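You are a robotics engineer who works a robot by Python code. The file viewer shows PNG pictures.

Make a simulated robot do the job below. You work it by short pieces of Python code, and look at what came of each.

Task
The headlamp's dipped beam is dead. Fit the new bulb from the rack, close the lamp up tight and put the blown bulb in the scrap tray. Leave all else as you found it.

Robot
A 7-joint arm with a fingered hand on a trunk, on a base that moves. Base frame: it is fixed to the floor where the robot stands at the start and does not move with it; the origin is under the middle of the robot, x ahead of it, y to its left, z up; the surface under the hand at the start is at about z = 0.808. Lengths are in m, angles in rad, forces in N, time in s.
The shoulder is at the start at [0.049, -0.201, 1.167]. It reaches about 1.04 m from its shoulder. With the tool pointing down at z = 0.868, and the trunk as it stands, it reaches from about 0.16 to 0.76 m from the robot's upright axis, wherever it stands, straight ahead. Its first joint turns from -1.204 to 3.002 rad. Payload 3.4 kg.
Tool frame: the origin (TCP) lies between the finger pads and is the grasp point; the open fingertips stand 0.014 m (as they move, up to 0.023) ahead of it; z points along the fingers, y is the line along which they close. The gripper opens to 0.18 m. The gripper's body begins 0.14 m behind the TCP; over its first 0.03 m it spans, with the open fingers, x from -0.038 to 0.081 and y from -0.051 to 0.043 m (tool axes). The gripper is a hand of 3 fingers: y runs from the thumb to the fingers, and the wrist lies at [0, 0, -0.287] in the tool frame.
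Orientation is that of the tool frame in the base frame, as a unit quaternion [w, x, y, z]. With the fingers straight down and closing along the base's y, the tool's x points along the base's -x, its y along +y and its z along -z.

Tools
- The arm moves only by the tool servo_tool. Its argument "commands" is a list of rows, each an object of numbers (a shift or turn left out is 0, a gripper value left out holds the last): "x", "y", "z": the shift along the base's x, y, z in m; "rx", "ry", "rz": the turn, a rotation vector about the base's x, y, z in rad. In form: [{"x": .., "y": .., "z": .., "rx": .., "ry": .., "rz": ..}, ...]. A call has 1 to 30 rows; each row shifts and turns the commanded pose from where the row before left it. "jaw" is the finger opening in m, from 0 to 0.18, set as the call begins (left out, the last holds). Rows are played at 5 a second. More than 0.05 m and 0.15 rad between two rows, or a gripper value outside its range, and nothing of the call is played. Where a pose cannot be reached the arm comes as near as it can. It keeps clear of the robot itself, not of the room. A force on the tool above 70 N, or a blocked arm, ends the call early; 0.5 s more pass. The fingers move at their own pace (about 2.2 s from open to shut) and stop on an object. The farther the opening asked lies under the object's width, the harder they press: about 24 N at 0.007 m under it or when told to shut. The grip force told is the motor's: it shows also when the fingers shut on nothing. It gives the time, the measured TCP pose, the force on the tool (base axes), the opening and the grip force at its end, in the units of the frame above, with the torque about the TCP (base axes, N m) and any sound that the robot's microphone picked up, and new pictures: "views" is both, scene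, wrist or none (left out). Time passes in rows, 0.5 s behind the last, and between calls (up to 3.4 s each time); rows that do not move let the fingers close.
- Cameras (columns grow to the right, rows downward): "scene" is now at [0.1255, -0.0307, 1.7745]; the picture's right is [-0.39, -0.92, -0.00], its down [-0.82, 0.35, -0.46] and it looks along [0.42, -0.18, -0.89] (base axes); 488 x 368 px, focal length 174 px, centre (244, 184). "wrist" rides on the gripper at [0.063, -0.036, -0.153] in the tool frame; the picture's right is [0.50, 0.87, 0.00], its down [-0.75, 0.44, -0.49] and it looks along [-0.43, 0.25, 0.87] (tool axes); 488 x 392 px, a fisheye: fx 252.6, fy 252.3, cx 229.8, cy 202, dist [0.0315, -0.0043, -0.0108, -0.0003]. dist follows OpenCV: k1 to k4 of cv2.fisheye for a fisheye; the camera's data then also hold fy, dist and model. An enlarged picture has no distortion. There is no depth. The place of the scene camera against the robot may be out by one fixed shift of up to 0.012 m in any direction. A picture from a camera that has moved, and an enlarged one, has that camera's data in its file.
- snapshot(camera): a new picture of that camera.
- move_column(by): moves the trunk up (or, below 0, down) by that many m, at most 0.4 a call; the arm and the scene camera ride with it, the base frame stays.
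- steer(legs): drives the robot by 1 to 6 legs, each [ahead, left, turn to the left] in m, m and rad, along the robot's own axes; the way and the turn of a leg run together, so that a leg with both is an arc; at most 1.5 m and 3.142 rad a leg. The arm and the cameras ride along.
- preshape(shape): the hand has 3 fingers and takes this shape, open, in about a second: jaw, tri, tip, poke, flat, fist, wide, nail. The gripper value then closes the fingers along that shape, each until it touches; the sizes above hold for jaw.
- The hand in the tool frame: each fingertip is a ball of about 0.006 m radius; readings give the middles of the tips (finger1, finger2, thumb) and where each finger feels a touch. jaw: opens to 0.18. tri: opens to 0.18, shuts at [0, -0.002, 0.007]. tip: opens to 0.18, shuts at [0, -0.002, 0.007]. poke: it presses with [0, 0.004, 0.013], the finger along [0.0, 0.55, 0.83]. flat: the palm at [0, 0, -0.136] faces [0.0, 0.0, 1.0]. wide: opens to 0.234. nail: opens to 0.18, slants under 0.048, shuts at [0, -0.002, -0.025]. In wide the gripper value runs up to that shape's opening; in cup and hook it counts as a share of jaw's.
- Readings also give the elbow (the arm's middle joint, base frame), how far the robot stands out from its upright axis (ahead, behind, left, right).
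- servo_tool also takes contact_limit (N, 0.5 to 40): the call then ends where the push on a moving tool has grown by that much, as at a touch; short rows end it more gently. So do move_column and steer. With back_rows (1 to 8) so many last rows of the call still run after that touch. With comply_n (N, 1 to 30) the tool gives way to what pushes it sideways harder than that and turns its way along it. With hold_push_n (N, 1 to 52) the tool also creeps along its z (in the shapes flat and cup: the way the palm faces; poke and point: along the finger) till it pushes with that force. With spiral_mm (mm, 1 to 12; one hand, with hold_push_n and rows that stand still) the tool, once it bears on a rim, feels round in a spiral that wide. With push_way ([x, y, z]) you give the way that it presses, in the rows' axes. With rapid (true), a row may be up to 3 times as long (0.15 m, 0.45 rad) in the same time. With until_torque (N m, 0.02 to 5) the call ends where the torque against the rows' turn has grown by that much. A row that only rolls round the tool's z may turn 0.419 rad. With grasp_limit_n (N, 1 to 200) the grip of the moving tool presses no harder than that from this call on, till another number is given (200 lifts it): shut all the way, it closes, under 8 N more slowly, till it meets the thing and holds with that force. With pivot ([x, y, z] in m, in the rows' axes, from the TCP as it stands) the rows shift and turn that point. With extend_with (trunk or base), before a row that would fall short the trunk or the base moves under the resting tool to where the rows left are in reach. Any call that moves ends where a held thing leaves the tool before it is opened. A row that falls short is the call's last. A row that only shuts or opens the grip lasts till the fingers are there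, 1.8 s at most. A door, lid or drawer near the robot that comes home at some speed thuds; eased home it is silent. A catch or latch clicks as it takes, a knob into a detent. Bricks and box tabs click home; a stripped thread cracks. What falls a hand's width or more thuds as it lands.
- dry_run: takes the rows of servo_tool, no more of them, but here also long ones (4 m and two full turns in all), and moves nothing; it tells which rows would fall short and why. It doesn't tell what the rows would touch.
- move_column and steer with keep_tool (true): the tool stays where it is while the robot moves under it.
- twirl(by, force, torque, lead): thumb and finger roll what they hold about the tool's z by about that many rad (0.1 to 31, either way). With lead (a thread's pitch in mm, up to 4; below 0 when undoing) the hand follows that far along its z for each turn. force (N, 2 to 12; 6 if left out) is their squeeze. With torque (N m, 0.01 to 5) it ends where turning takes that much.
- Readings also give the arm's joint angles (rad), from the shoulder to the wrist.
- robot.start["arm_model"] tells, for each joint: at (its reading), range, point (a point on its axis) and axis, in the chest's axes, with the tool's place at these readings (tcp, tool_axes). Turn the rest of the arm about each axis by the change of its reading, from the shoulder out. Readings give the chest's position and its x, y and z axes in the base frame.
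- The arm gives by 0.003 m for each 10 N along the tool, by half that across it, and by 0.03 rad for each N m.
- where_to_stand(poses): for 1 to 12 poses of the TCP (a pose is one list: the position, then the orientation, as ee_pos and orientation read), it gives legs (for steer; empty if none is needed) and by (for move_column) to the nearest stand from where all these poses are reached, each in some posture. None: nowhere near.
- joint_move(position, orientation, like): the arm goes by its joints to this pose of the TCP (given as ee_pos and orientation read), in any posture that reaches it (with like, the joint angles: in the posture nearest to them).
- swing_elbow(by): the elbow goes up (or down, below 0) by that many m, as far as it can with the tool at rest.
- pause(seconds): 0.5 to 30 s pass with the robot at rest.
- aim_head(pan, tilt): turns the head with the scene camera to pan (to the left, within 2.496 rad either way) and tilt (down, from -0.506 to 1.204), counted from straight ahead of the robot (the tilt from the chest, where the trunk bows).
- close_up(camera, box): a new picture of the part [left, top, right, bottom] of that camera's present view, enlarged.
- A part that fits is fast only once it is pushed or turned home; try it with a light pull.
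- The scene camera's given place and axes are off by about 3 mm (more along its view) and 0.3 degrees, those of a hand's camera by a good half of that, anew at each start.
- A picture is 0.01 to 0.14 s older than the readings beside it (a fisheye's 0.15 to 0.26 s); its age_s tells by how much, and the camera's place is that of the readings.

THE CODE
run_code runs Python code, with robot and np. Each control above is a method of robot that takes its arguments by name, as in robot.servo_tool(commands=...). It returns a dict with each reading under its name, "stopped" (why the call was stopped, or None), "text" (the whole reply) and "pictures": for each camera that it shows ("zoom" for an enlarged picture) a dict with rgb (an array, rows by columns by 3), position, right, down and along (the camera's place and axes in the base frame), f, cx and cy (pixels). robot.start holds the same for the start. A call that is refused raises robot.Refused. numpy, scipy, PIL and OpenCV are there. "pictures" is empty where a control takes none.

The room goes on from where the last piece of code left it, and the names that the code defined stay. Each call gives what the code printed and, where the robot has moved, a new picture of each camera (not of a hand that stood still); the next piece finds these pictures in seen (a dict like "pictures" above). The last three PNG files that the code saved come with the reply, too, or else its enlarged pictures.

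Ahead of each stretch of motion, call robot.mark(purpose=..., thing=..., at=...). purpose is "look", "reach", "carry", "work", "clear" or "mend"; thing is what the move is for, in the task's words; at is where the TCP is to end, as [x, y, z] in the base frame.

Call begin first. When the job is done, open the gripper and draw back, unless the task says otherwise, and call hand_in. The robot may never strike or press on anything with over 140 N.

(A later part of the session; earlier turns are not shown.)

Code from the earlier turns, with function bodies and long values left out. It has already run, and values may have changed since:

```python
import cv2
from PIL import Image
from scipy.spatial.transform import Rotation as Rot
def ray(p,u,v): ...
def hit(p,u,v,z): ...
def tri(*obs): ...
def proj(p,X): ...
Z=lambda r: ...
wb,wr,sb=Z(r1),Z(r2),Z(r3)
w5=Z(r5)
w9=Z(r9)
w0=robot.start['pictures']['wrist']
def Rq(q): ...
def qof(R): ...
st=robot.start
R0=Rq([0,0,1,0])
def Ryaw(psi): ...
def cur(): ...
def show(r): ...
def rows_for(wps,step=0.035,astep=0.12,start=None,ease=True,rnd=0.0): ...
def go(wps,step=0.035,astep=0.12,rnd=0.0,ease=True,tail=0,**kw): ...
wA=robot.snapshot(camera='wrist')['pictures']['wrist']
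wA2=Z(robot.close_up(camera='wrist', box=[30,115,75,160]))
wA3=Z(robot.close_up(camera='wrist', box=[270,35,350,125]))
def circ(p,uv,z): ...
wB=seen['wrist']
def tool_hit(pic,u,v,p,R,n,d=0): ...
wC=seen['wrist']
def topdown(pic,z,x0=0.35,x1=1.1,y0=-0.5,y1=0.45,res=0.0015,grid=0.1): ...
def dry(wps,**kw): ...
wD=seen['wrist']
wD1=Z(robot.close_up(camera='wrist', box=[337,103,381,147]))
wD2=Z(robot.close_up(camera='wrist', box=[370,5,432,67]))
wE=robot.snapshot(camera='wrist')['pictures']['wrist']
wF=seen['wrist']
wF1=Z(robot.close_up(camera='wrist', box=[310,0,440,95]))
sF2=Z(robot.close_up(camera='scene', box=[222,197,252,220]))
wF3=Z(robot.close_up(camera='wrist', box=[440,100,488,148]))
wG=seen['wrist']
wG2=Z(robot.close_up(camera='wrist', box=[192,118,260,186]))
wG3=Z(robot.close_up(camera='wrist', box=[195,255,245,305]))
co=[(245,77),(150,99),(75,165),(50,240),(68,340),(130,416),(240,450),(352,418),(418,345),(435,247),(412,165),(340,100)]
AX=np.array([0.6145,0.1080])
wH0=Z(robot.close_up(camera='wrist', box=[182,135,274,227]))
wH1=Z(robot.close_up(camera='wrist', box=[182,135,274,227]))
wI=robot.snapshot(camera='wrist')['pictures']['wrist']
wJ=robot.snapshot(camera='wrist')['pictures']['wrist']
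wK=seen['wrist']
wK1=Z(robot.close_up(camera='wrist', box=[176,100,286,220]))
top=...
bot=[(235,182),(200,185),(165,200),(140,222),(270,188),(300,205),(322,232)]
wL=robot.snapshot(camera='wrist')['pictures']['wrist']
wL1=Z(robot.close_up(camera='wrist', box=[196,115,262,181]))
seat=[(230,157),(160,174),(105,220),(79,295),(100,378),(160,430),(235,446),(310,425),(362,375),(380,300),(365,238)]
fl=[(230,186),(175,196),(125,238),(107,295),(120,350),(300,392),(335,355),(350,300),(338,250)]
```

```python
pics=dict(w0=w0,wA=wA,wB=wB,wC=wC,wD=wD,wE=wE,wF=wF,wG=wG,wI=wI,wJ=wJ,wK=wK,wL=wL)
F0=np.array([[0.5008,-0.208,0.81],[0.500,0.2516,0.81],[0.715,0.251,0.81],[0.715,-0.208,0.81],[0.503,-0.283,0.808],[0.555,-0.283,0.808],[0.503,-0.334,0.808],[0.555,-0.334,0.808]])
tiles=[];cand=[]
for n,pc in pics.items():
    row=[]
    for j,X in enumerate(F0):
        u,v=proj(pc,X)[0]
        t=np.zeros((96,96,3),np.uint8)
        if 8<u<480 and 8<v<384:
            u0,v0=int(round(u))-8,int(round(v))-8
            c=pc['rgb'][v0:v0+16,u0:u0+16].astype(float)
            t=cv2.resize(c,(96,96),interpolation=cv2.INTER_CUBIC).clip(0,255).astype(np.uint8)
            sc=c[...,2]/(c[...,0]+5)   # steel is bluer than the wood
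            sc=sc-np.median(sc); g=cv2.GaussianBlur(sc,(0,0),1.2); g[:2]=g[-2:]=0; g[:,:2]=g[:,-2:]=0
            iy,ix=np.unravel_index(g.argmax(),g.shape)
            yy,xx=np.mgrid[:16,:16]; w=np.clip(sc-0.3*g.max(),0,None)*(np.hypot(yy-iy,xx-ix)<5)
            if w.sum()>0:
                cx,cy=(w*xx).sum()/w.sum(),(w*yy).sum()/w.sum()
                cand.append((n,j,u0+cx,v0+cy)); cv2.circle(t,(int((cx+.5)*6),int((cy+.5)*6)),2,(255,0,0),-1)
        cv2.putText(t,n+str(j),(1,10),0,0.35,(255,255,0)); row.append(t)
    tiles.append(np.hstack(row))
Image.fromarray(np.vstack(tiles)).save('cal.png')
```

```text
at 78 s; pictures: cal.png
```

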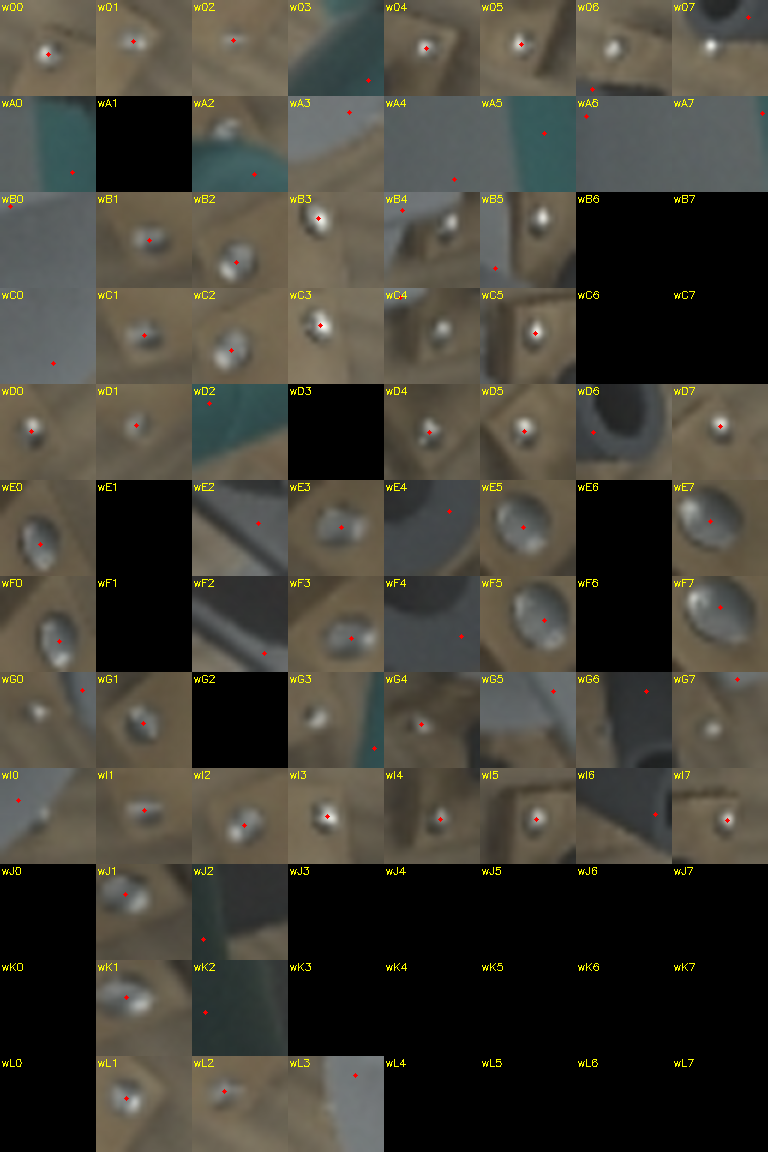

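```python
from scipy.optimize import least_squares
good="w00 w01 w02 w04 w05 wB1 wB2 wB3 wC1 wC2 wC3 wC5 wD0 wD1 wD4 wD5 wD7 wE0 wE3 wE5 wE7 wF0 wF3 wF5 wF7 wG1 wG4 wI1 wI2 wI3 wI4 wI5 wI7 wJ1 wK1 wL1 wL2".split()
obs=[(pics[n],j,u,v) for n,j,u,v in cand if n+str(j) in good]
def tile(n,j,x,y):
    u,v=proj(pics[n],F0[j])[0]; return (pics[n],j,int(round(u))-8+(x%96)/6-0.5,int(round(v))-8+(y%96)/6-0.5)
obs+=[tile('w0',6,612,49),tile('wG',0,38,712),tile('wG',3,317,718),tile('wG',7,713,729)]
obs+=[(wr,0,475,356),(wr,4,352,279),(wr,5,341,367),(wr,6,262,224),(wD2,7,224,185),(wD2,5,105,301),(wD2,4,152,398),(w5,2,421,457),(wA3,2,330,409),
      (wF1,7,144,206),(wF1,5,98,404),(wF1,0,246,428)]
obs+=[(wL1,8,194,369),(wG2,8,258,343),(wH0,8,256,359),(wH1,8,208,343),(wL1,9,257,404),(wG2,9,225,285),(wH0,9,222,305),(wH1,9,273,320)]
X0=np.vstack([F0,[[0.616,0.103,0.96],[0.616,0.111,0.96]]])
def fix(pc,c):
    M=np.stack([pc['right'],pc['down'],pc['along']],1)
    q=dict(pc); q['position']=pc['position']+M@c[:3]
    M2=M@Rot.from_rotvec(c[3:6]).as_matrix(); q['right'],q['down'],q['along']=M2.T
    if pc.get('model')=='fisheye': q['cx']=pc['cx']+c[6]; q['cy']=pc['cy']+c[7]
    return q
def res(x,full=False):
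    c=x[:8];X=x[8:].reshape(-1,3);out=[]
    for pc,j,u,v in obs:
        q=fix(pc,c);o,d=ray(q,u,v);e=X[j]-o;L=e@d;e=e-d*L
        out.append(e/(1 if full else np.hypot(0.0006,0.002*L)))
    if full: return np.array(out)
    return np.r_[np.ravel(out),c[:3]/0.0025,c[3:6]/0.004,c[6:8]/0.5,(X[1:4,2]-X[0,2])/0.0005,(X[5:8,2]-X[4,2])/0.0005]
print('before',np.sqrt((res(np.r_[np.zeros(8),X0.ravel()],True)**2).sum(1)).mean())
sol=least_squares(res,np.r_[np.zeros(8),X0.ravel()],loss='soft_l1',x_scale=np.r_[[0.001]*6,0.5,0.5,[0.001]*30])
CAL=sol.x[:8];print(CAL);print(sol.x[8:].reshape(-1,3));print(np.sqrt((res(sol.x,True)**2).sum(1)).round(4))
print(np.sqrt(np.diag(np.linalg.inv(sol.jac.T@sol.jac)))[:8])
```

```text
before 0.00377423257054745
[ 0.0029  0.0013  0.0003  0.0002 -0.0011 -0.0004 -0.5083 -0.3107]
[[ 0.502  -0.2036  0.8117]
 [ 0.4995  0.2484  0.8114]
 [ 0.7114  0.2491  0.8119]
 [ 0.7134 -0.2042  0.8117]
 [ 0.5022 -0.2808  0.8126]
 [ 0.5544 -0.2813  0.8126]
 [ 0.5028 -0.3332  0.8126]
 [ 0.5539 -0.3336  0.8126]
 [ 0.617   0.1042  0.9635]
 [ 0.617   0.1121  0.9632]]
[0.0002 0.0006 0.0009 0.0003 0.0007 0.0019 0.0021 0.0052 0.0007 0.0018
 0.0016 0.0026 0.0004 0.0018 0.0006 0.0003 0.0007 0.0025 0.0012 0.0019
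 0.0023 0.0009 0.0018 0.0006 0.0001 0.001  0.0012 0.0007 0.001  0.0015
 0.002  0.0016 0.0018 0.0011 0.0008 0.0026 0.002  0.0005 0.0008 0.0018
 0.0008 0.0002 0.0004 0.0009 0.0005 0.0015 0.0012 0.0004 0.0011 0.0005
 0.0419 0.0004 0.0004 0.0008 0.0004 0.0001 0.0009 0.0007 0.0003 0.0001
 0.0006]
[0.0004 0.0015 0.0023 0.0017 0.0015 0.0015 0.2414 0.2543]
at 78 s; pictures: none, as the robot has not moved
```

```python
obs[50]=(wF1,6,144,206); obs.append((wF1,7,44,324))
sol=least_squares(res,sol.x,loss='soft_l1',x_scale=np.r_[[0.001]*6,0.5,0.5,[0.001]*30]);CAL=sol.x[:8];print(CAL, sol.x[8:].reshape(-1,3)[[0,8,9]])
C=lambda pc:fix(pc,CAL)
for z in (0.925,0.93,0.935): print(z,circ(C(wL1),seat,z),circ(C(wL1),fl,z))
for z in (0.94,0.945,0.95): print('collar',z,circ(C(wG2),co,z))
for z in (0.95,0.955):
    c=np.array([hit(C(wL1),u,v,z) for u,v in [(189,290),(310,352),(258,438),(140,374)]]);print(c.mean(0),[round(np.linalg.norm(c[i]-c[i-1]),4) for i in range(4)])
    c=np.array([hit(C(wG2),u,v,z) for u,v in [(166,264),(252,218),(317,318),(231,366)]]);print(c.mean(0),[round(np.linalg.norm(c[i]-c[i-1]),4) for i in range(4)])
for z in (0.82,0.825,0.83): print('parked collar top',z,circ(C(wK1),top,z))
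```

```text
[ 0.0029  0.0012  0.0003  0.0004 -0.0011 -0.0006 -0.4913 -0.3711] [[ 0.5019 -0.2036  0.8116]
 [ 0.617   0.1042  0.9633]
 [ 0.617   0.1122  0.963 ]]
0.925 (array([0.62  , 0.1094]), np.float64(0.0194), 0.00011) (array([0.6196, 0.1089]), np.float64(0.0155), 0.00015)
0.93 (array([0.6185, 0.1086]), np.float64(0.019), 0.00011) (array([0.6181, 0.1082]), np.float64(0.0152), 0.00015)
0.935 (array([0.617 , 0.1078]), np.float64(0.0185), 0.00011) (array([0.6166, 0.1074]), np.float64(0.0148), 0.00014)
collar 0.94 (array([0.615 , 0.1058]), np.float64(0.0247), 0.00018)
collar 0.945 (array([0.6159, 0.1073]), np.float64(0.0241), 0.00018)
collar 0.95 (array([0.6168, 0.1087]), np.float64(0.0235), 0.00017)
[0.6187 0.1083 0.95  ] [np.float64(0.0117), np.float64(0.0157), np.float64(0.0123), np.float64(0.0159)]
[0.6155 0.1066 0.95  ] [np.float64(0.0152), np.float64(0.0119), np.float64(0.0148), np.float64(0.0123)]
[0.617  0.1075 0.955 ] [np.float64(0.0114), np.float64(0.0153), np.float64(0.012), np.float64(0.0155)]
[0.6164 0.1081 0.955 ] [np.float64(0.0148), np.float64(0.0116), np.float64(0.0144), np.float64(0.012)]
parked collar top 0.82 (array([0.4644, 0.1539]), np.float64(0.0245), 0.0002)
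parked collar top 0.825 (array([0.4631, 0.1518]), np.float64(0.0237), 0.00019)
parked collar top 0.83 (array([0.4619, 0.1497]), np.float64(0.0229), 0.00019)
at 78 s; pictures: none, as the robot has not moved
```

```python
AX=np.array([0.6156,0.1077])
robot.mark(purpose='reach',thing='blown bulb',at=[*AX,0.950])
r=go([([*AX,0.949],Ryaw(0.0))],step=0.016,jaw=0.034)
r=show(robot.servo_tool(commands=[{'x':0}]*3,jaw=0.0,grasp_limit_n=12))
wM1=Z(robot.close_up(camera='wrist', box=[186,135,272,221]))
```

```text
t 78.7 stopped: None pos [0.6149 0.1075 0.9516] rot [ 0.004 -0.004  0.   ] F [0.0, -0.5, -1.2] T [0.0, 0.01, 0.03] gap 0.0341 grip 0.1
  q [1.88, 0.113, -1.646, 1.45, 1.777, -1.543, -0.243] tips [[0.0201, 0.0119, 0.0066], [-0.0197, 0.012, 0.0076], [-0.0003, -0.0228, 0.007]]
   {"joints allow a turn about the tool's z of": [3.665, -2.618]}
t 80.5 stopped: None pos [0.6141 0.1065 0.9514] rot [ 0.004 -0.006  0.   ] F [0.4, -2.0, 1.2] T [0.0, 0.01, -0.01] gap 0.0116 grip 8.8
  q [1.88, 0.113, -1.646, 1.45, 1.777, -1.543, -0.243] tips [[0.0107, 0.005, 0.0064], [-0.0096, 0.0047, 0.0054], [0.0003, -0.0078, 0.0064]]
   {'mean force': [-0.07, -0.51, 0.08], 'touch': [[0.0079, 0.0053, 0.006], [-0.0058, 0.005, 0.0069], [-0.0004, -0.0045, 0.0074]], "joints allow a turn about the tool's z of": [3.665, -2.618]}
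at 81 s; pictures: scene, wrist, 100_zoom.png
```

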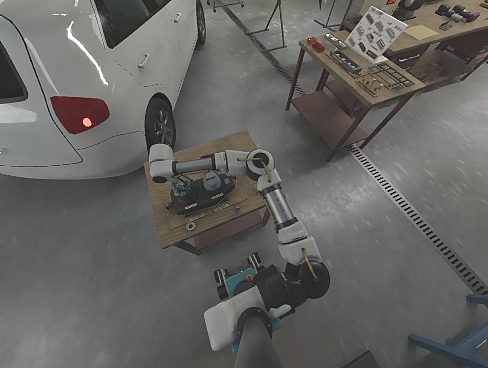

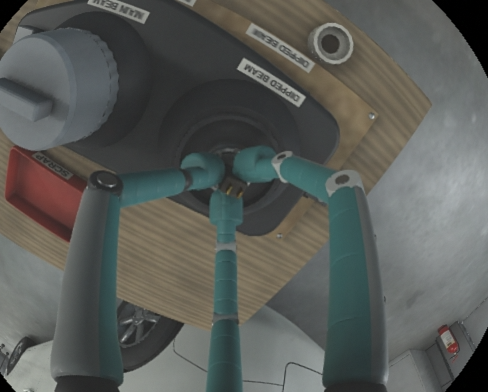

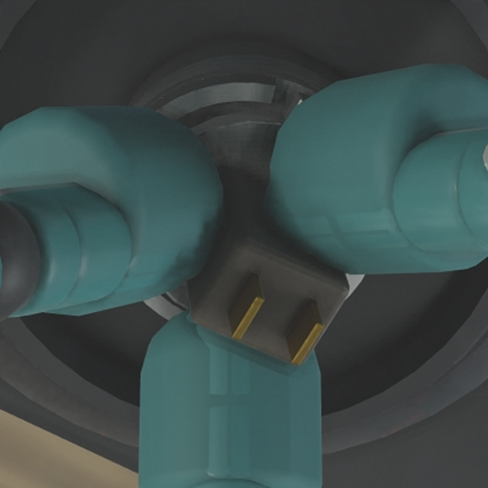

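```python
OLD_GRIP=cur()
robot.mark(purpose='carry',thing='blown bulb',at=[0.83,-0.10,0.87])
r=show(robot.servo_tool(commands=[{'z':0.005}]*12,contact_limit=6))
wN=robot.snapshot(camera='wrist')['pictures']['wrist']
wN1=Z(robot.close_up(camera='wrist', box=[186,115,272,221]))
sN1=Z(robot.close_up(camera='scene', box=[166,172,202,202]))
```

```text
t 83.7 stopped: None pos [0.6131 0.1073 1.0118] rot [ 0.004 -0.004  0.002] F [-0.3, -0.1, 0.1] T [0.02, -0.05, -0.03] gap 0.0103 grip 8.1
  q [1.916, 0.101, -1.583, 1.398, 1.813, -1.625, -0.267] tips [[0.0106, 0.007, 0.0054], [-0.0095, 0.0051, 0.0065], [0.0, -0.0075, 0.0063]]
   {'touch': [[0.0072, 0.0068, 0.0061], [-0.0066, 0.0055, 0.0075], [0.0002, -0.0024, 0.0071]], "joints allow a turn about the tool's z of": [3.665, -2.618]}
at 84 s; pictures: scene, wrist, 104_zoom.png, 105_zoom.png
```

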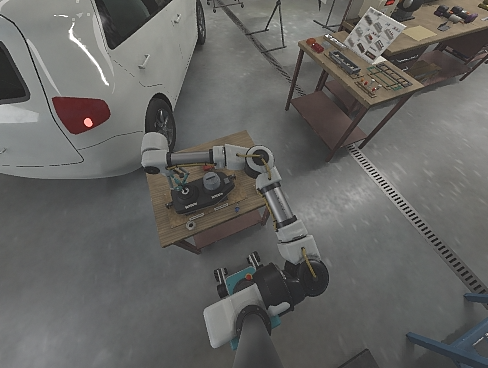

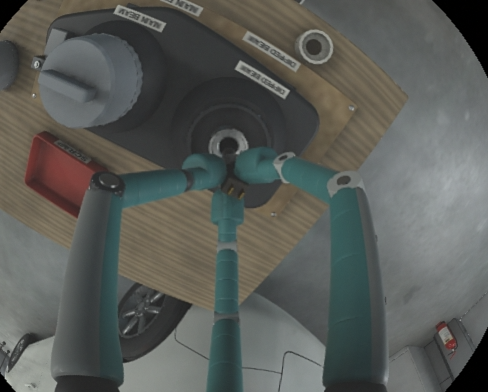

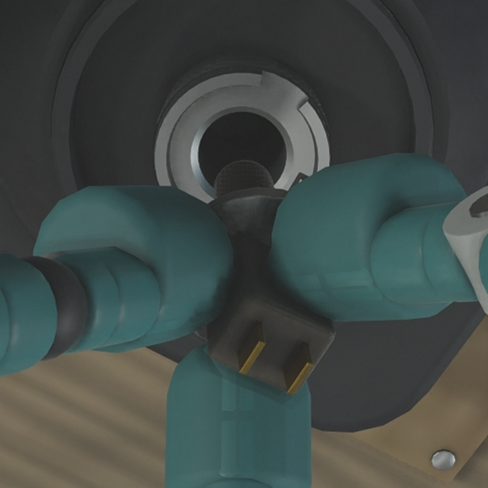

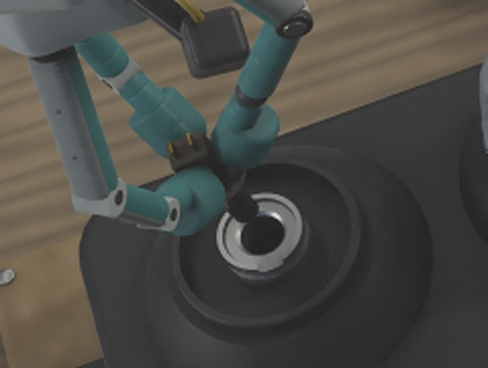

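```python
so=[(238,72),(190,85),(162,118),(154,155),(165,186),(330,160),(325,128)]
hole=[(242,112),(212,125),(198,155),(205,180),(275,125),(286,155),(280,175)]
for z in (0.93,0.935): print(z,circ(C(wN1),so,z),circ(C(wN1),hole,z))
print([hit(C(w9),u,v,0.83) for u,v in [(135,108),(420,265),(338,412),(52,270)]])
print('rim corner',tri((C(w9),420,265),(C(wA),224,246)),tri((C(w9),338,412),(C(wA),251,273),(C(wI if False else wG),424,143)))
Rt=Rot.from_rotvec([0,-0.38,0])*Ryaw(0.0)
wps=[([0.66,0.10,1.025],Rot.from_rotvec([0,-0.1,0])*Ryaw(0)),([0.76,0.02,1.01],Rot.from_rotvec([0,-0.3,0])*Ryaw(0)),([0.805,-0.085,0.94],Rt),([0.81,-0.095,0.86],Rt)]
print(robot.dry_run(commands=rows_for(wps,rnd=1.0))['text'])
```

```text
0.93 (array([0.6156, 0.109 ]), np.float64(0.0188), 0.00038) (array([0.6154, 0.1088]), np.float64(0.0095), 0.00017)
0.935 (array([0.6143, 0.1083]), np.float64(0.0184), 0.00037) (array([0.6141, 0.108 ]), np.float64(0.0093), 0.00017)
[array([ 0.7658, -0.1596,  0.83  ]), array([ 0.7788, -0.0236,  0.83  ]), array([ 0.884 , -0.0323,  0.83  ]), array([ 0.8704, -0.1767,  0.83  ])]
rim corner (array([ 0.788 , -0.0253,  0.8213]), [0.0026, 0.0026]) (array([ 0.8686, -0.029 ,  0.8421]), [0.0033, 0.0115, 0.0085])
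every row is in reach
fingertips at the last pose, as now bent (base frame): [[0.803, -0.088, 0.849], [0.823, -0.089, 0.856], [0.813, -0.102, 0.854]]
at 84 s; pictures: scene, wrist
```

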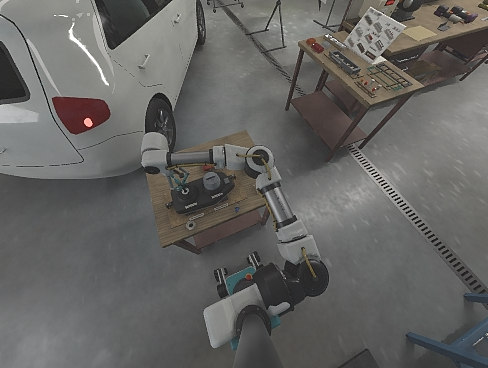

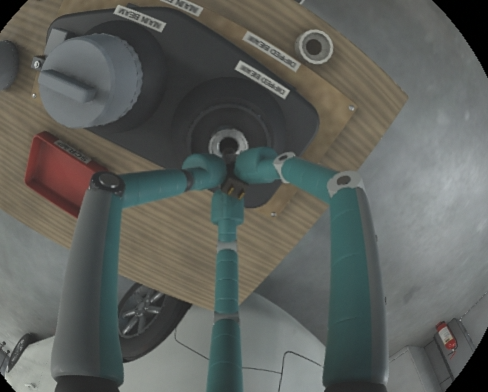

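```python
def Rtilt(d,th,psi):
    d=np.array(d,float);d/=np.linalg.norm(d); return Rot.from_rotvec(np.array([d[1],-d[0],0])*th)*Ryaw(psi)
wps=[([0.66,0.10,1.025],Rtilt([1,0.5],0.12,0)),([0.76,0.02,1.01],Rtilt([1,0.7],0.38,0)),([0.822,-0.085,0.94],Rtilt([1,1],0.5,0)),([0.828,-0.092,0.875],Rtilt([1,1],0.5,0))]
t=robot.dry_run(commands=rows_for(wps,rnd=1.0))['text'];print(t)
if t.startswith('every'):
    r=go(wps,rnd=1.0)
    wO1=Z(robot.close_up(camera='wrist', box=[130,70,330,270]))
```

```text
every row is in reach
fingertips at the last pose, as now bent (base frame): [[0.82, -0.083, 0.868], [0.841, -0.085, 0.873], [0.831, -0.097, 0.866]]
t 86.8 stopped: None pos [ 0.8289 -0.0915  0.8729] rot [ 0.3559 -0.3559 -0.004 ] F [-0.3, 0.2, 1.2] T [-0.02, 0.01, 0.0] gap 0.0096 grip 8.2
  q [1.6, 0.499, -1.571, 1.253, 1.538, -1.023, -0.815] tips [[0.0106, 0.007, 0.0054], [-0.0091, 0.0067, 0.0072], [0.0006, -0.0067, 0.0067]]
   {'touch': [[0.0071, 0.0069, 0.006], [-0.0062, 0.0059, 0.0069], [-0.0002, -0.003, 0.0071]], "joints allow a turn about the tool's z of": [3.84, -2.094]}
at 87 s; pictures: scene, wrist, 111_zoom.png
```

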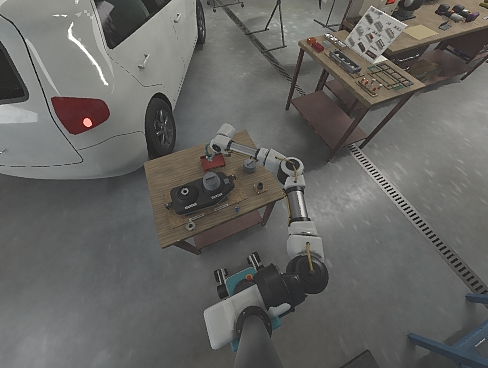

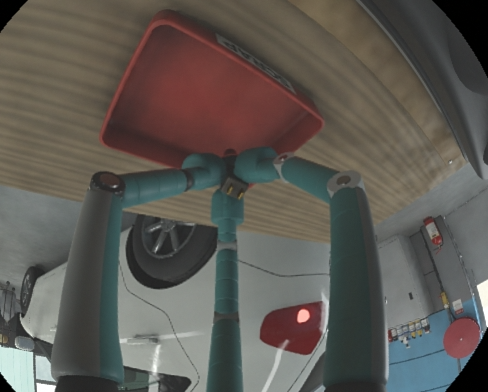

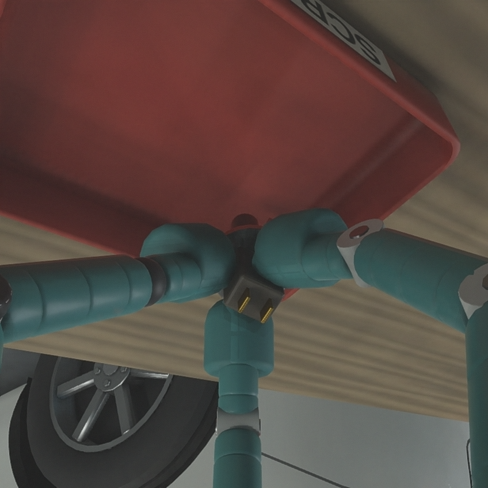

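```python
wO=seen['wrist']
print(tri((C(w9),420,265),(C(wO),323,122)), tri((C(w9),135,108),(C(wO),157,20)), tri((C(w9),52,270),(C(wO),101,142)))
p,R=cur(); print('tip',p+R.apply([0,0,0.057]))
```

```text
(array([ 0.7785, -0.0237,  0.8298]), [0.0004, 0.0004]) (array([ 0.772 , -0.1663,  0.8171]), [0.0025, 0.0025]) (array([ 0.8695, -0.1762,  0.8308]), [0.0002, 0.0002])
tip [ 0.8484 -0.0721  0.823 ]
at 87 s; pictures: none, as the robot has not moved
```

```python
r=show(robot.servo_tool(commands=[{'z':-0.004,'x':-0.0005,'y':-0.0005}]*6,contact_limit=1.5))
wP1=Z(robot.close_up(camera='wrist', box=[150,90,310,250]))
```

```text
t 88.5 stopped: stopped in row 6: the force on the tool changed by as much as was asked; the commanded pose now lies on the row's line, as far along as the tool got pos [ 0.8278 -0.0939  0.8591] rot [ 0.3559 -0.3559 -0.004 ] F [0.6, 0.0, 0.1] T [0.03, -0.01, -0.01] gap 0.0096 grip 9.1
  q [1.576, 0.504, -1.569, 1.255, 1.522, -1.007, -0.819] tips [[0.0106, 0.007, 0.0054], [-0.0091, 0.0067, 0.0072], [0.0006, -0.0067, 0.0067]]
   {'touch': [[0.007, 0.0061, 0.0062], [-0.0054, 0.0053, 0.0071], [-0.0006, -0.0031, 0.0075]], "joints allow a turn about the tool's z of": [3.84, -2.094], 'stopped in row 6': "the force on the tool changed by as much as was asked; the commanded pose now lies on the row's line, as far along as the tool got"}
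at 88 s; pictures: scene, wrist, 114_zoom.png
```

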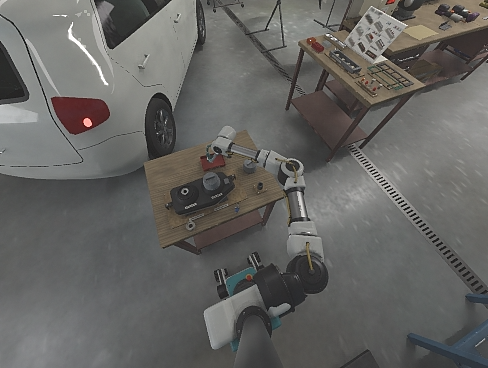

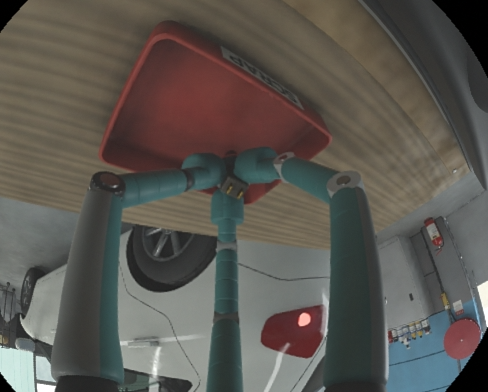

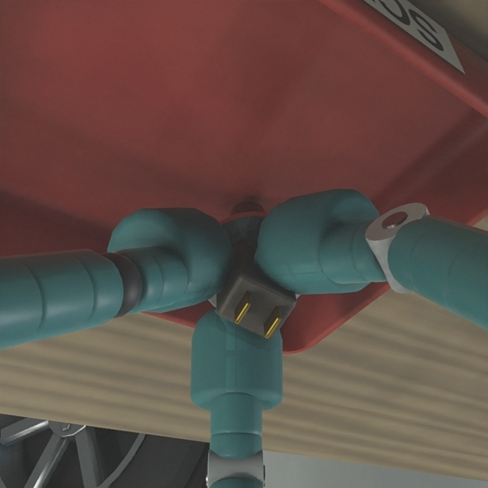

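```python
robot.mark(purpose='clear',thing='blown bulb',at=[0.80,-0.11,0.94])
r=show(robot.servo_tool(commands=[{'x':0}]*3+[{'z':0.01},{'z':0.025,'x':-0.006,'y':-0.004},{'z':0.03,'x':-0.01,'y':-0.006},{'z':0.02,'x':-0.01,'y':-0.006}],jaw=0.05))
print(r['text'][-300:])
wQ1=Z(robot.close_up(camera='wrist', box=[150,50,310,210]))
```

```text
t 92.0 stopped: None pos [ 0.8016 -0.1103  0.9441] rot [ 0.3515 -0.3434 -0.0061] F [0.3, -1.1, 0.3] T [-0.01, 0.02, -0.03] gap 0.0523 grip 0.0
  q [1.686, 0.593, -1.532, 1.398, 1.567, -1.133, -0.757] tips [[0.0283, 0.0163, 0.0065], [-0.027, 0.0157, 0.0067], [0.0005, -0.0308, 0.0066]]
   {"joints allow a turn about the tool's z of": [3.665, -2.094]}
094]
trunk travel left (down, up): [-0.278, 0.265]
robot x, y, heading: [-0.0034, -0.0037, 0.002]
stands out: [0.849, 0.256, 0.239, 0.468]
chest position: [0.0337, -0.0042, 1.1728]
chest axes: [[0.9954, 0.0003, -0.0958], [0.0001, 1.0, 0.0039], [0.0958, -0.0039, 0.9954]]
head pan, tilt: [-0.4, 1.089]
at 92 s; pictures: scene, wrist, 117_zoom.png
```

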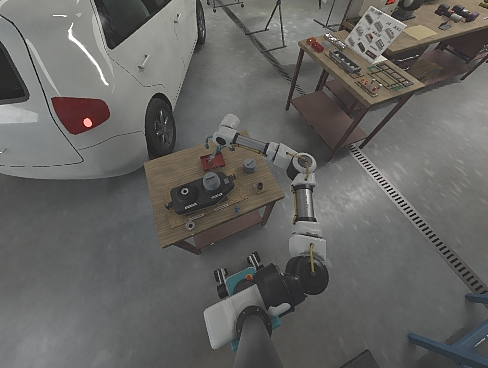

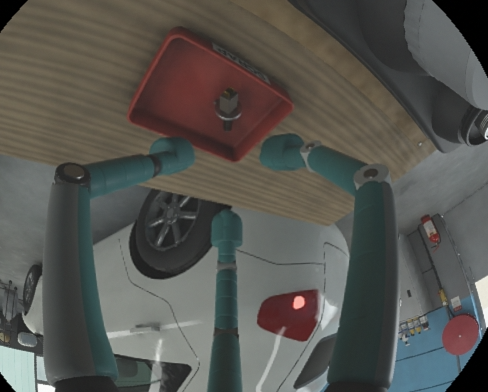

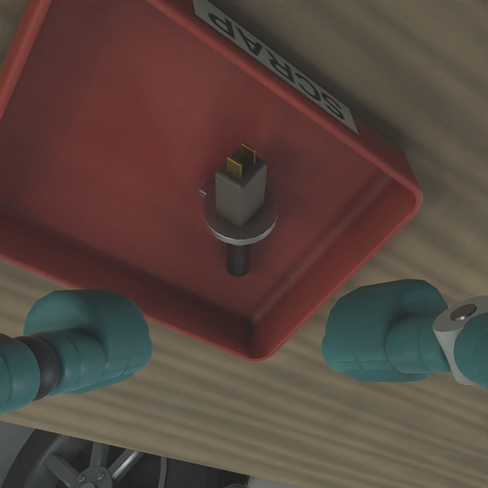

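```python
def big(pc,box,s=3,name=None,marks=None):
    x0,y0,x1,y1=box; im=cv2.resize(np.ascontiguousarray(pc['rgb'][y0:y1,x0:x1]),None,fx=s,fy=s,interpolation=cv2.INTER_CUBIC)
    im=np.clip(im.astype(float)*1.4,0,255).astype(np.uint8)
    for x in range(int(np.ceil(x0/20))*20,x1,20):
        X=int((x-x0+.5)*s);cv2.line(im,(X,0),(X,8),(255,255,0),1);cv2.putText(im,str(x),(X-10,20),0,0.35,(255,255,0))
    for y in range(int(np.ceil(y0/20))*20,y1,20):
        Y=int((y-y0+.5)*s);cv2.line(im,(0,Y),(8,Y),(255,255,0),1);cv2.putText(im,str(y),(10,Y+4),0,0.35,(255,255,0))
    if marks is not None:
        for pl in marks:
            q=((np.asarray(pl)-[x0,y0]+.5)*s).astype(np.int32); cv2.polylines(im,[q],False,(255,60,60),1,cv2.LINE_AA)
    if name: Image.fromarray(im).save(name)
    return im
big(wb,(160,170,380,400),3,'b1.png');big(wA2,(100,130,350,390),3,'b2.png');big(wD1,(110,80,330,460),2,'b3.png')
print(tri((C(wb),330,196),(C(wA2),126,168),(C(wD1),253,438),(C(wG3),80,254)))
print(tri((C(wb),352,217),(C(wA2),165,153),(C(wD1),217,444),(C(wG3),75,221)))
print('tip',tri((C(wb),198,368),(C(wD1),187,106),(C(wF3),254,322)))
```

```text
(array([ 0.4284, -0.1142,  0.8269]), [0.0013, 0.0007, 0.001, 0.0008])
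(array([ 0.4293, -0.1091,  0.8207]), [0.0011, 0.0009, 0.0007, 0.0008])
tip (array([ 0.488 , -0.1437,  0.8084]), [0.0009, 0.0015, 0.0009])
at 92 s; pictures: b1.png, b2.png, b3.png
```

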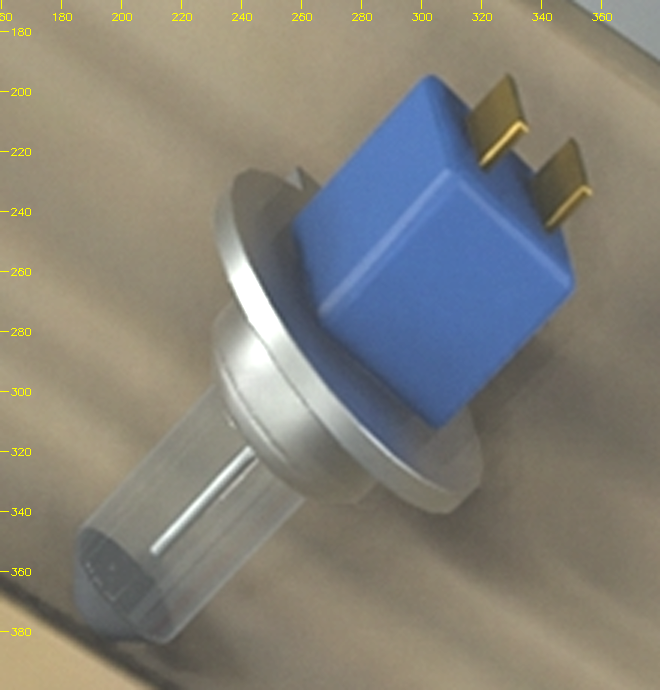

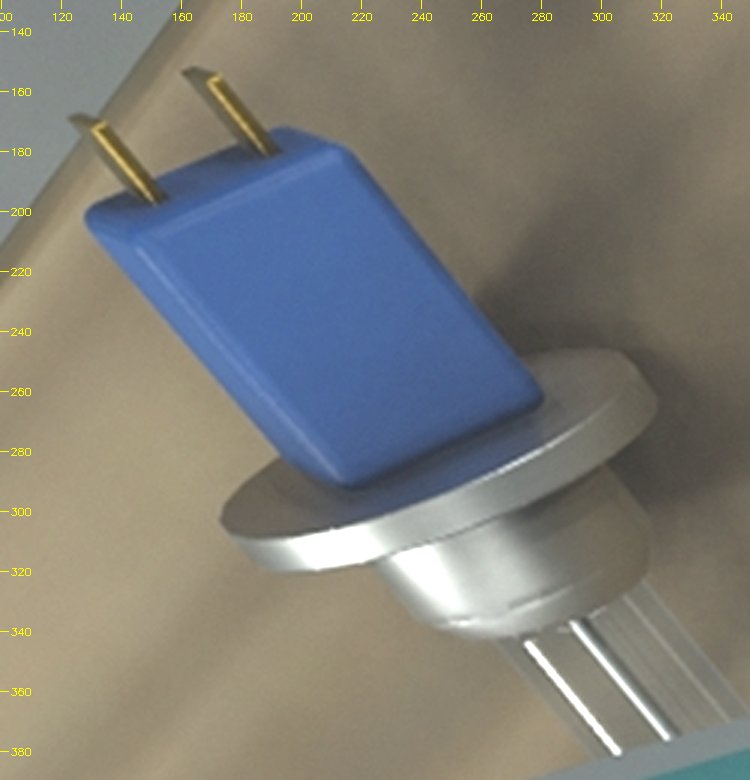

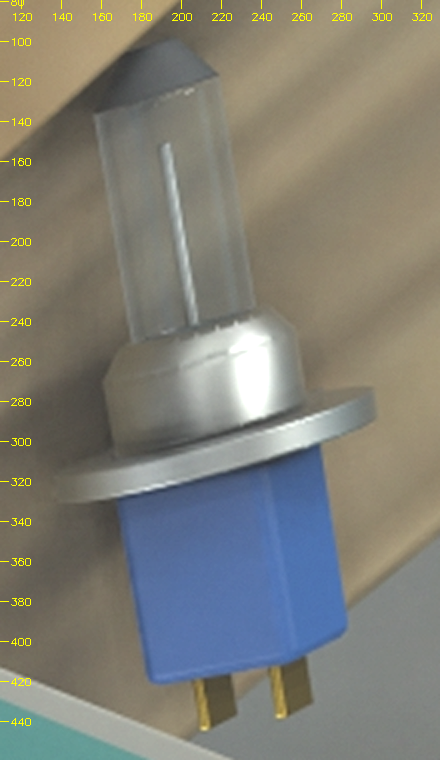

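```python
def model_pts(d):
    a,b,L,Lp,py,px,Lt=d
    return dict(re=[-b,-a,-L],rf=[-b,-a,0],le=[-b,a,-L],lf=[-b,a,0],ge=[b,-a,-L],gf=[b,-a,0],be=[b,a,-L],bf=[b,a,0],
                pmm=[-px,-py,-Lp],pmp=[px,-py,-Lp],ppm=[-px,py,-Lp],ppp=[px,py,-Lp],tip=[0,0,Lt],pm=[0,-py,-Lp],pp=[0,py,-Lp])
views=[(C(wb),dict(re=(310,227),rf=(265,274),le=(352,263),lf=(306,313),ge=(303,193),gf=(256,245),pmm=(335,212),pmp=(329,194),ppm=(356,233),ppp=(350,215),tip=(193,373))),
       (C(wA2),dict(re=(144,209),rf=(213,293),le=(216,178),lf=(282,263),ge=(127,200),be=(193,170),pmm=(134,170),pmp=(123,168),ppm=(172,155),ppp=(161,153))),
       (C(wD1),dict(re=(254,411),le=(183,423),ge=(284,396),pmm=(249,438),pmp=(266,431),ppm=(211,444),ppp=(228,437),tip=(187,103))),
       (C(wG3),dict(pm=(80,254),pp=(75,221))),
       (C(wF3),dict(tip=(243,325)))]
zb=np.array([0.86,-0.46,-0.22]);zb/=np.linalg.norm(zb);xb=np.array([-0.47,-0.56,-0.68]);xb-=zb*(xb@zb);xb/=np.linalg.norm(xb)
Rb0=Rot.from_matrix(np.stack([xb,np.cross(zb,xb),zb],1))
def fitb(views,P0,Rb0,d0,fixd=False,sig=0.001):
    def rs(x):
        P=x[:3];R=Rot.from_rotvec(x[3:6])*Rb0;m=model_pts(x[6:13]);out=[]
        for i,(pc,f) in enumerate(views):
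            n=x[13+2*i:15+2*i]; sh=n[0]*pc['right']+n[1]*pc['down']
            for k,uv in f.items():
                o,d=ray(pc,*uv);e=P+R.apply(m[k])+sh-o;e-=d*(e@d);out+=list(e/(0.001 if k=='tip' else 0.0003))
            out+=list(n/sig)
        return np.r_[out,(x[6:13]-d0)/(1e-5 if fixd else 0.003)]
    s=least_squares(rs,np.r_[P0,0,0,0,d0,np.zeros(2*len(views))],x_scale=np.r_[[0.001]*3,[0.02]*3,[0.001]*(7+2*len(views))])
    return s.x[:3],Rot.from_rotvec(s.x[3:6])*Rb0,s.x[6:13],s.x[13:],np.sqrt(np.mean(s.fun**2))
Pb,Rb,DIM,nuis,rms=fitb(views,[0.452,-0.125,0.817],Rb0,np.array([0.0076,0.006,0.021,0.029,0.004,0.0025,0.042]))
print(Pb,Rb.as_matrix().T,DIM,nuis,rms)
def wire(P,R,d=None):
    a,b,L,Lp,py,px,Lt=DIM if d is None else d;t=np.linspace(0,2*np.pi,40);W=[]
    for z in (0,-L): W.append([[b,a,z],[b,-a,z],[-b,-a,z],[-b,a,z],[b,a,z]])
    for sx in (1,-1):
        for sy in (1,-1): W.append([[sx*b,sy*a,0],[sx*b,sy*a,-L]])
    for z,r_ in ((0,0.015),(0.0025,0.015),(0.011,0.0085),(Lt-0.004,0.0055)): W.append(np.c_[r_*np.cos(t),r_*np.sin(t),np.full(40,z)])
    W.append([[0.015,0.003,0],[0.019,0.003,0],[0.019,-0.003,0],[0.015,-0.003,0]])
    for s in (1,-1): W.append([[px,s*py,-L],[px,s*py,-Lp],[-px,s*py,-Lp],[-px,s*py,-L]])
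    return [P+R.apply(np.array(w,float)) for w in W]
big(wb,(160,170,380,400),3,'b1.png',[proj(C(wb),w) for w in wire(Pb,Rb)]);big(wD1,(110,80,330,460),2,'b3.png',[proj(C(wD1),w) for w in wire(Pb,Rb)])
big(sF2,(180,70,330,290),3,'b2.png',[proj(sF2,w) for w in wire(Pb,Rb)])
print('lowest', [round(w[:,2].min(),4) for w in wire(Pb,Rb)])
```

```text
[ 0.4529 -0.1238  0.8183] [[-0.5178 -0.6227 -0.5866]
 [ 0.1224  0.6247 -0.7712]
 [ 0.8467 -0.4711 -0.2472]] [0.0076 0.0058 0.0208 0.0271 0.004  0.0033 0.0428] [-0.0006 -0.0002  0.0012 -0.0002  0.0002 -0.0004 -0.001   0.0003  0.0003
 -0.    ] 0.5275249056585728
lowest [np.float64(0.8091), np.float64(0.8142), np.float64(0.8091), np.float64(0.8208), np.float64(0.8159), np.float64(0.8276), np.float64(0.8038), np.float64(0.8032), np.float64(0.8074), np.float64(0.8034), np.float64(0.8049), np.float64(0.8185), np.float64(0.8246)]
at 92 s; pictures: b1.png, b3.png, b2.png
```

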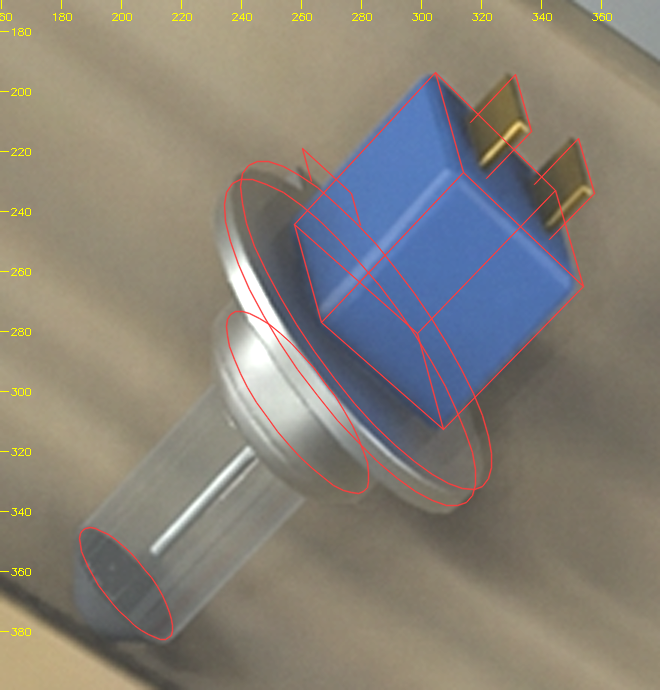

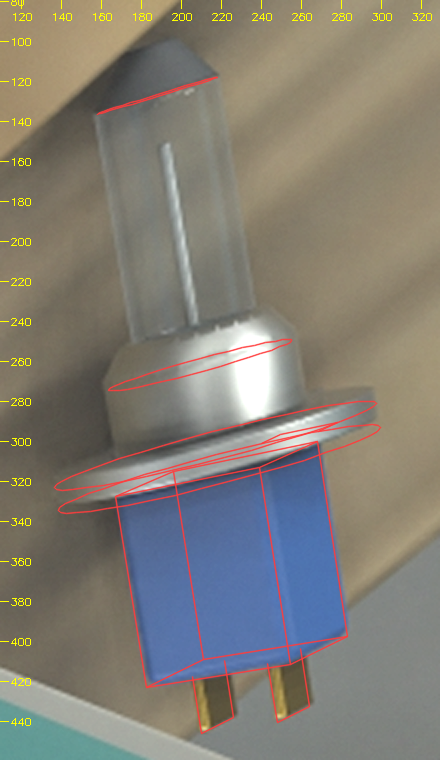

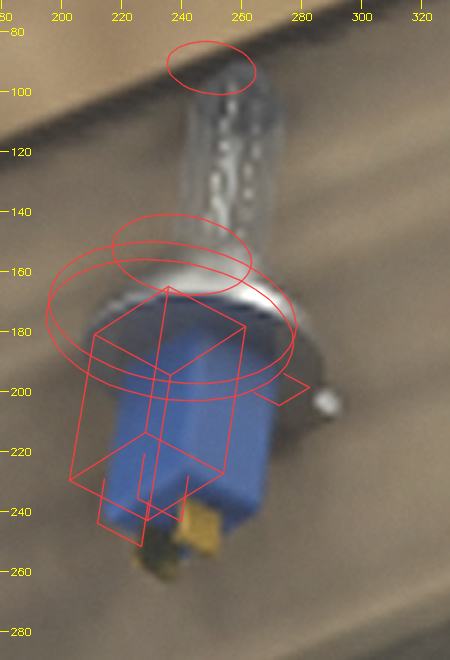

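```python
def tool_of(pc):
    # tool pose from a wrist picture's nominal camera pose
    Mt=np.stack([R0.inv().apply(w0[k]) for k in ('right','down','along')],1); ct=R0.inv().apply(w0['position']-np.array(st['ee_pos']))
    M=np.stack([pc['right'],pc['down'],pc['along']],1); R=Rot.from_matrix(M@np.linalg.inv(Mt)); return pc['position']-R.apply(ct),R
for n,pc,pts in [('open',w0,[(92,113),(46,169)]),('0.045',wL,[(177,156),(160,168),(77,175)]),('0.01',wN,[(203,172),(186,179),(106,183)])]:
    p_,R_=tool_of(pc); print(n,[tool_hit(C(pc),u,v,p_,R_,[1,0,0],0.0 if i==0 else 0.006) for i,(u,v) in enumerate(pts)])
p_,R_=tool_of(wL)
zt=Z(robot.close_up(camera='wrist', box=[130,120,210,200]))
p_,R_=tool_of(zt)
mk=[]
for z in np.arange(0.01,-0.05,-0.01): mk.append(proj(C(zt),p_+R_.apply([[0,y,z] for y in np.linspace(-0.06,-0.02,5)])))
for y in np.linspace(-0.06,-0.02,5): mk.append(proj(C(zt),p_+R_.apply([[0,y,z] for z in np.arange(0.01,-0.05,-0.01)])))
big(zt,(0,0,488,488),1,'f1.png',mk)
zs=Z(robot.close_up(camera='scene', box=[198,135,234,171]));big(zs,(0,0,488,368),2,'f2.png')
```

```text
open [array([ 0.    , -0.1007, -0.0028]), array([ 0.006 , -0.0772, -0.0835])]
0.045 [array([ 0.    , -0.0371, -0.0035]), array([ 0.006 , -0.0412, -0.0419]), array([ 0.006 , -0.0666, -0.0778])]
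0.01 [array([ 0.    , -0.018 , -0.0075]), array([ 0.006 , -0.0273, -0.0398]), array([ 0.006 , -0.0558, -0.0738])]
at 92 s; pictures: f1.png, f2.png
```

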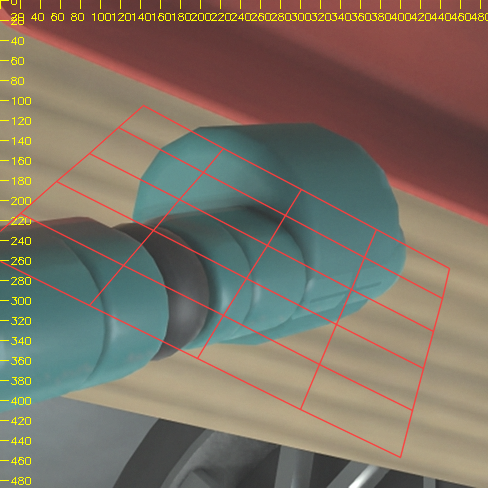

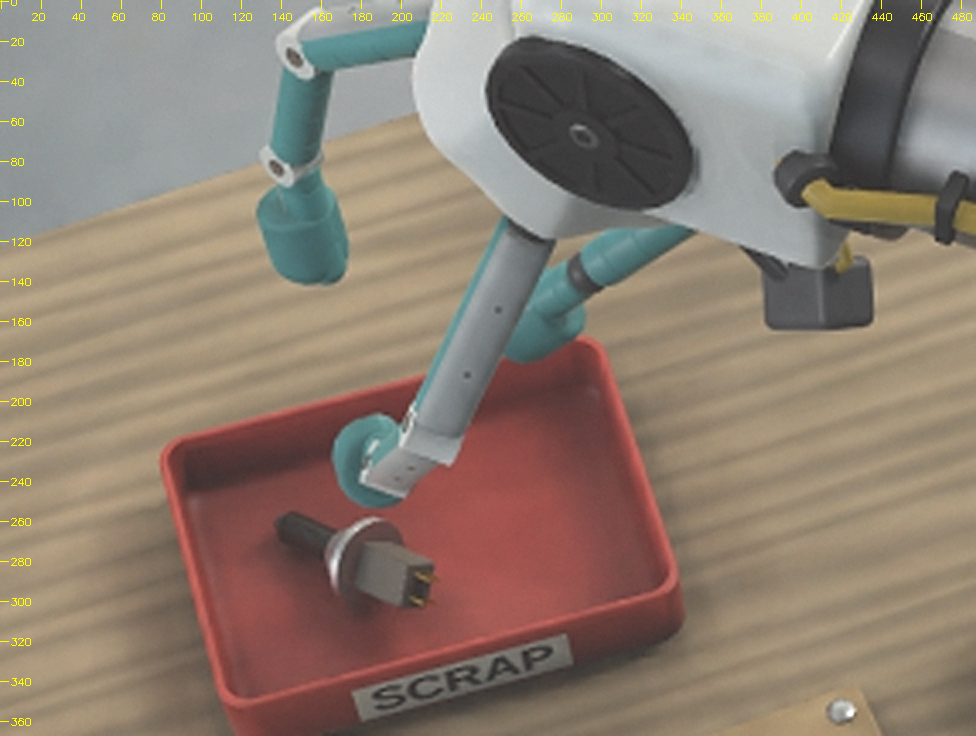

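```python
zb=Rb.as_matrix()[:,2]; hb=np.array([zb[0],zb[1],0]);hb/=np.linalg.norm(hb)
def Rgr(th,phi,h=hb):
    z=h*np.cos(th)+np.array([0,0,-np.sin(th)]);up=h*np.sin(th)+np.array([0,0,np.cos(th)]);rt=np.cross(z,up)
    y=-(up*np.cos(phi)+rt*np.sin(phi));return Rot.from_matrix(np.stack([np.cross(y,z),y,z],1))
RG=Rgr(np.radians(29),np.radians(4));zt_=RG.as_matrix()[:,2]
Pphys=Pb-[0,0,0.0025]
TG=Pphys-0.0125*zb+[0,0,0.003]-0.0065*zt_
PRE=TG-0.05*zt_+[0,0,0.005]
print(TG,PRE,qof(RG))
p,R=cur()
def sl(Ra,Rb_,f): return Rot.from_rotvec(f*(Rb_*Ra.inv()).as_rotvec())*Ra
wps=[([0.74,-0.14,1.02],sl(R,RG,0.15)),([0.56,-0.14,1.0],sl(R,RG,0.55)),([0.43,-0.11,0.92],sl(R,RG,0.9)),(PRE,RG),(TG,RG)]
rows=rows_for(wps,rnd=1.2);print(len(rows))
print(robot.dry_run(commands=rows)['text'])
print(robot.where_to_stand(poses=[[*PRE,*qof(RG)],[*TG,*qof(RG)],[*AX,0.95,*qof(Ryaw(0.56))]])['text'])
```

```text
[ 0.4373 -0.1152  0.8251] [ 0.3991 -0.0939  0.8543] [np.float64(0.2723552972305198), np.float64(-0.4105238662797193), np.float64(0.7575453553008688), np.float64(-0.4282730226704767)]
18
would fall short: row 11, 12, 13, 14, 15 (row 11: joint 4, 6 at its end (1 is at the shoulder); short by 0.032 m and 0.105 rad; another posture of the arm reaches the last pose; with extend_with the robot looks for a place from which the rows are in reach)
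fingertips at the last pose, as now bent (base frame): [[0.422, -0.137, 0.806], [0.45, -0.09, 0.809], [0.454, -0.127, 0.848]]
legs: [[0.0, 0.0, 0.262]]
by: 0.0
at 92 s; pictures: scene, wrist
```

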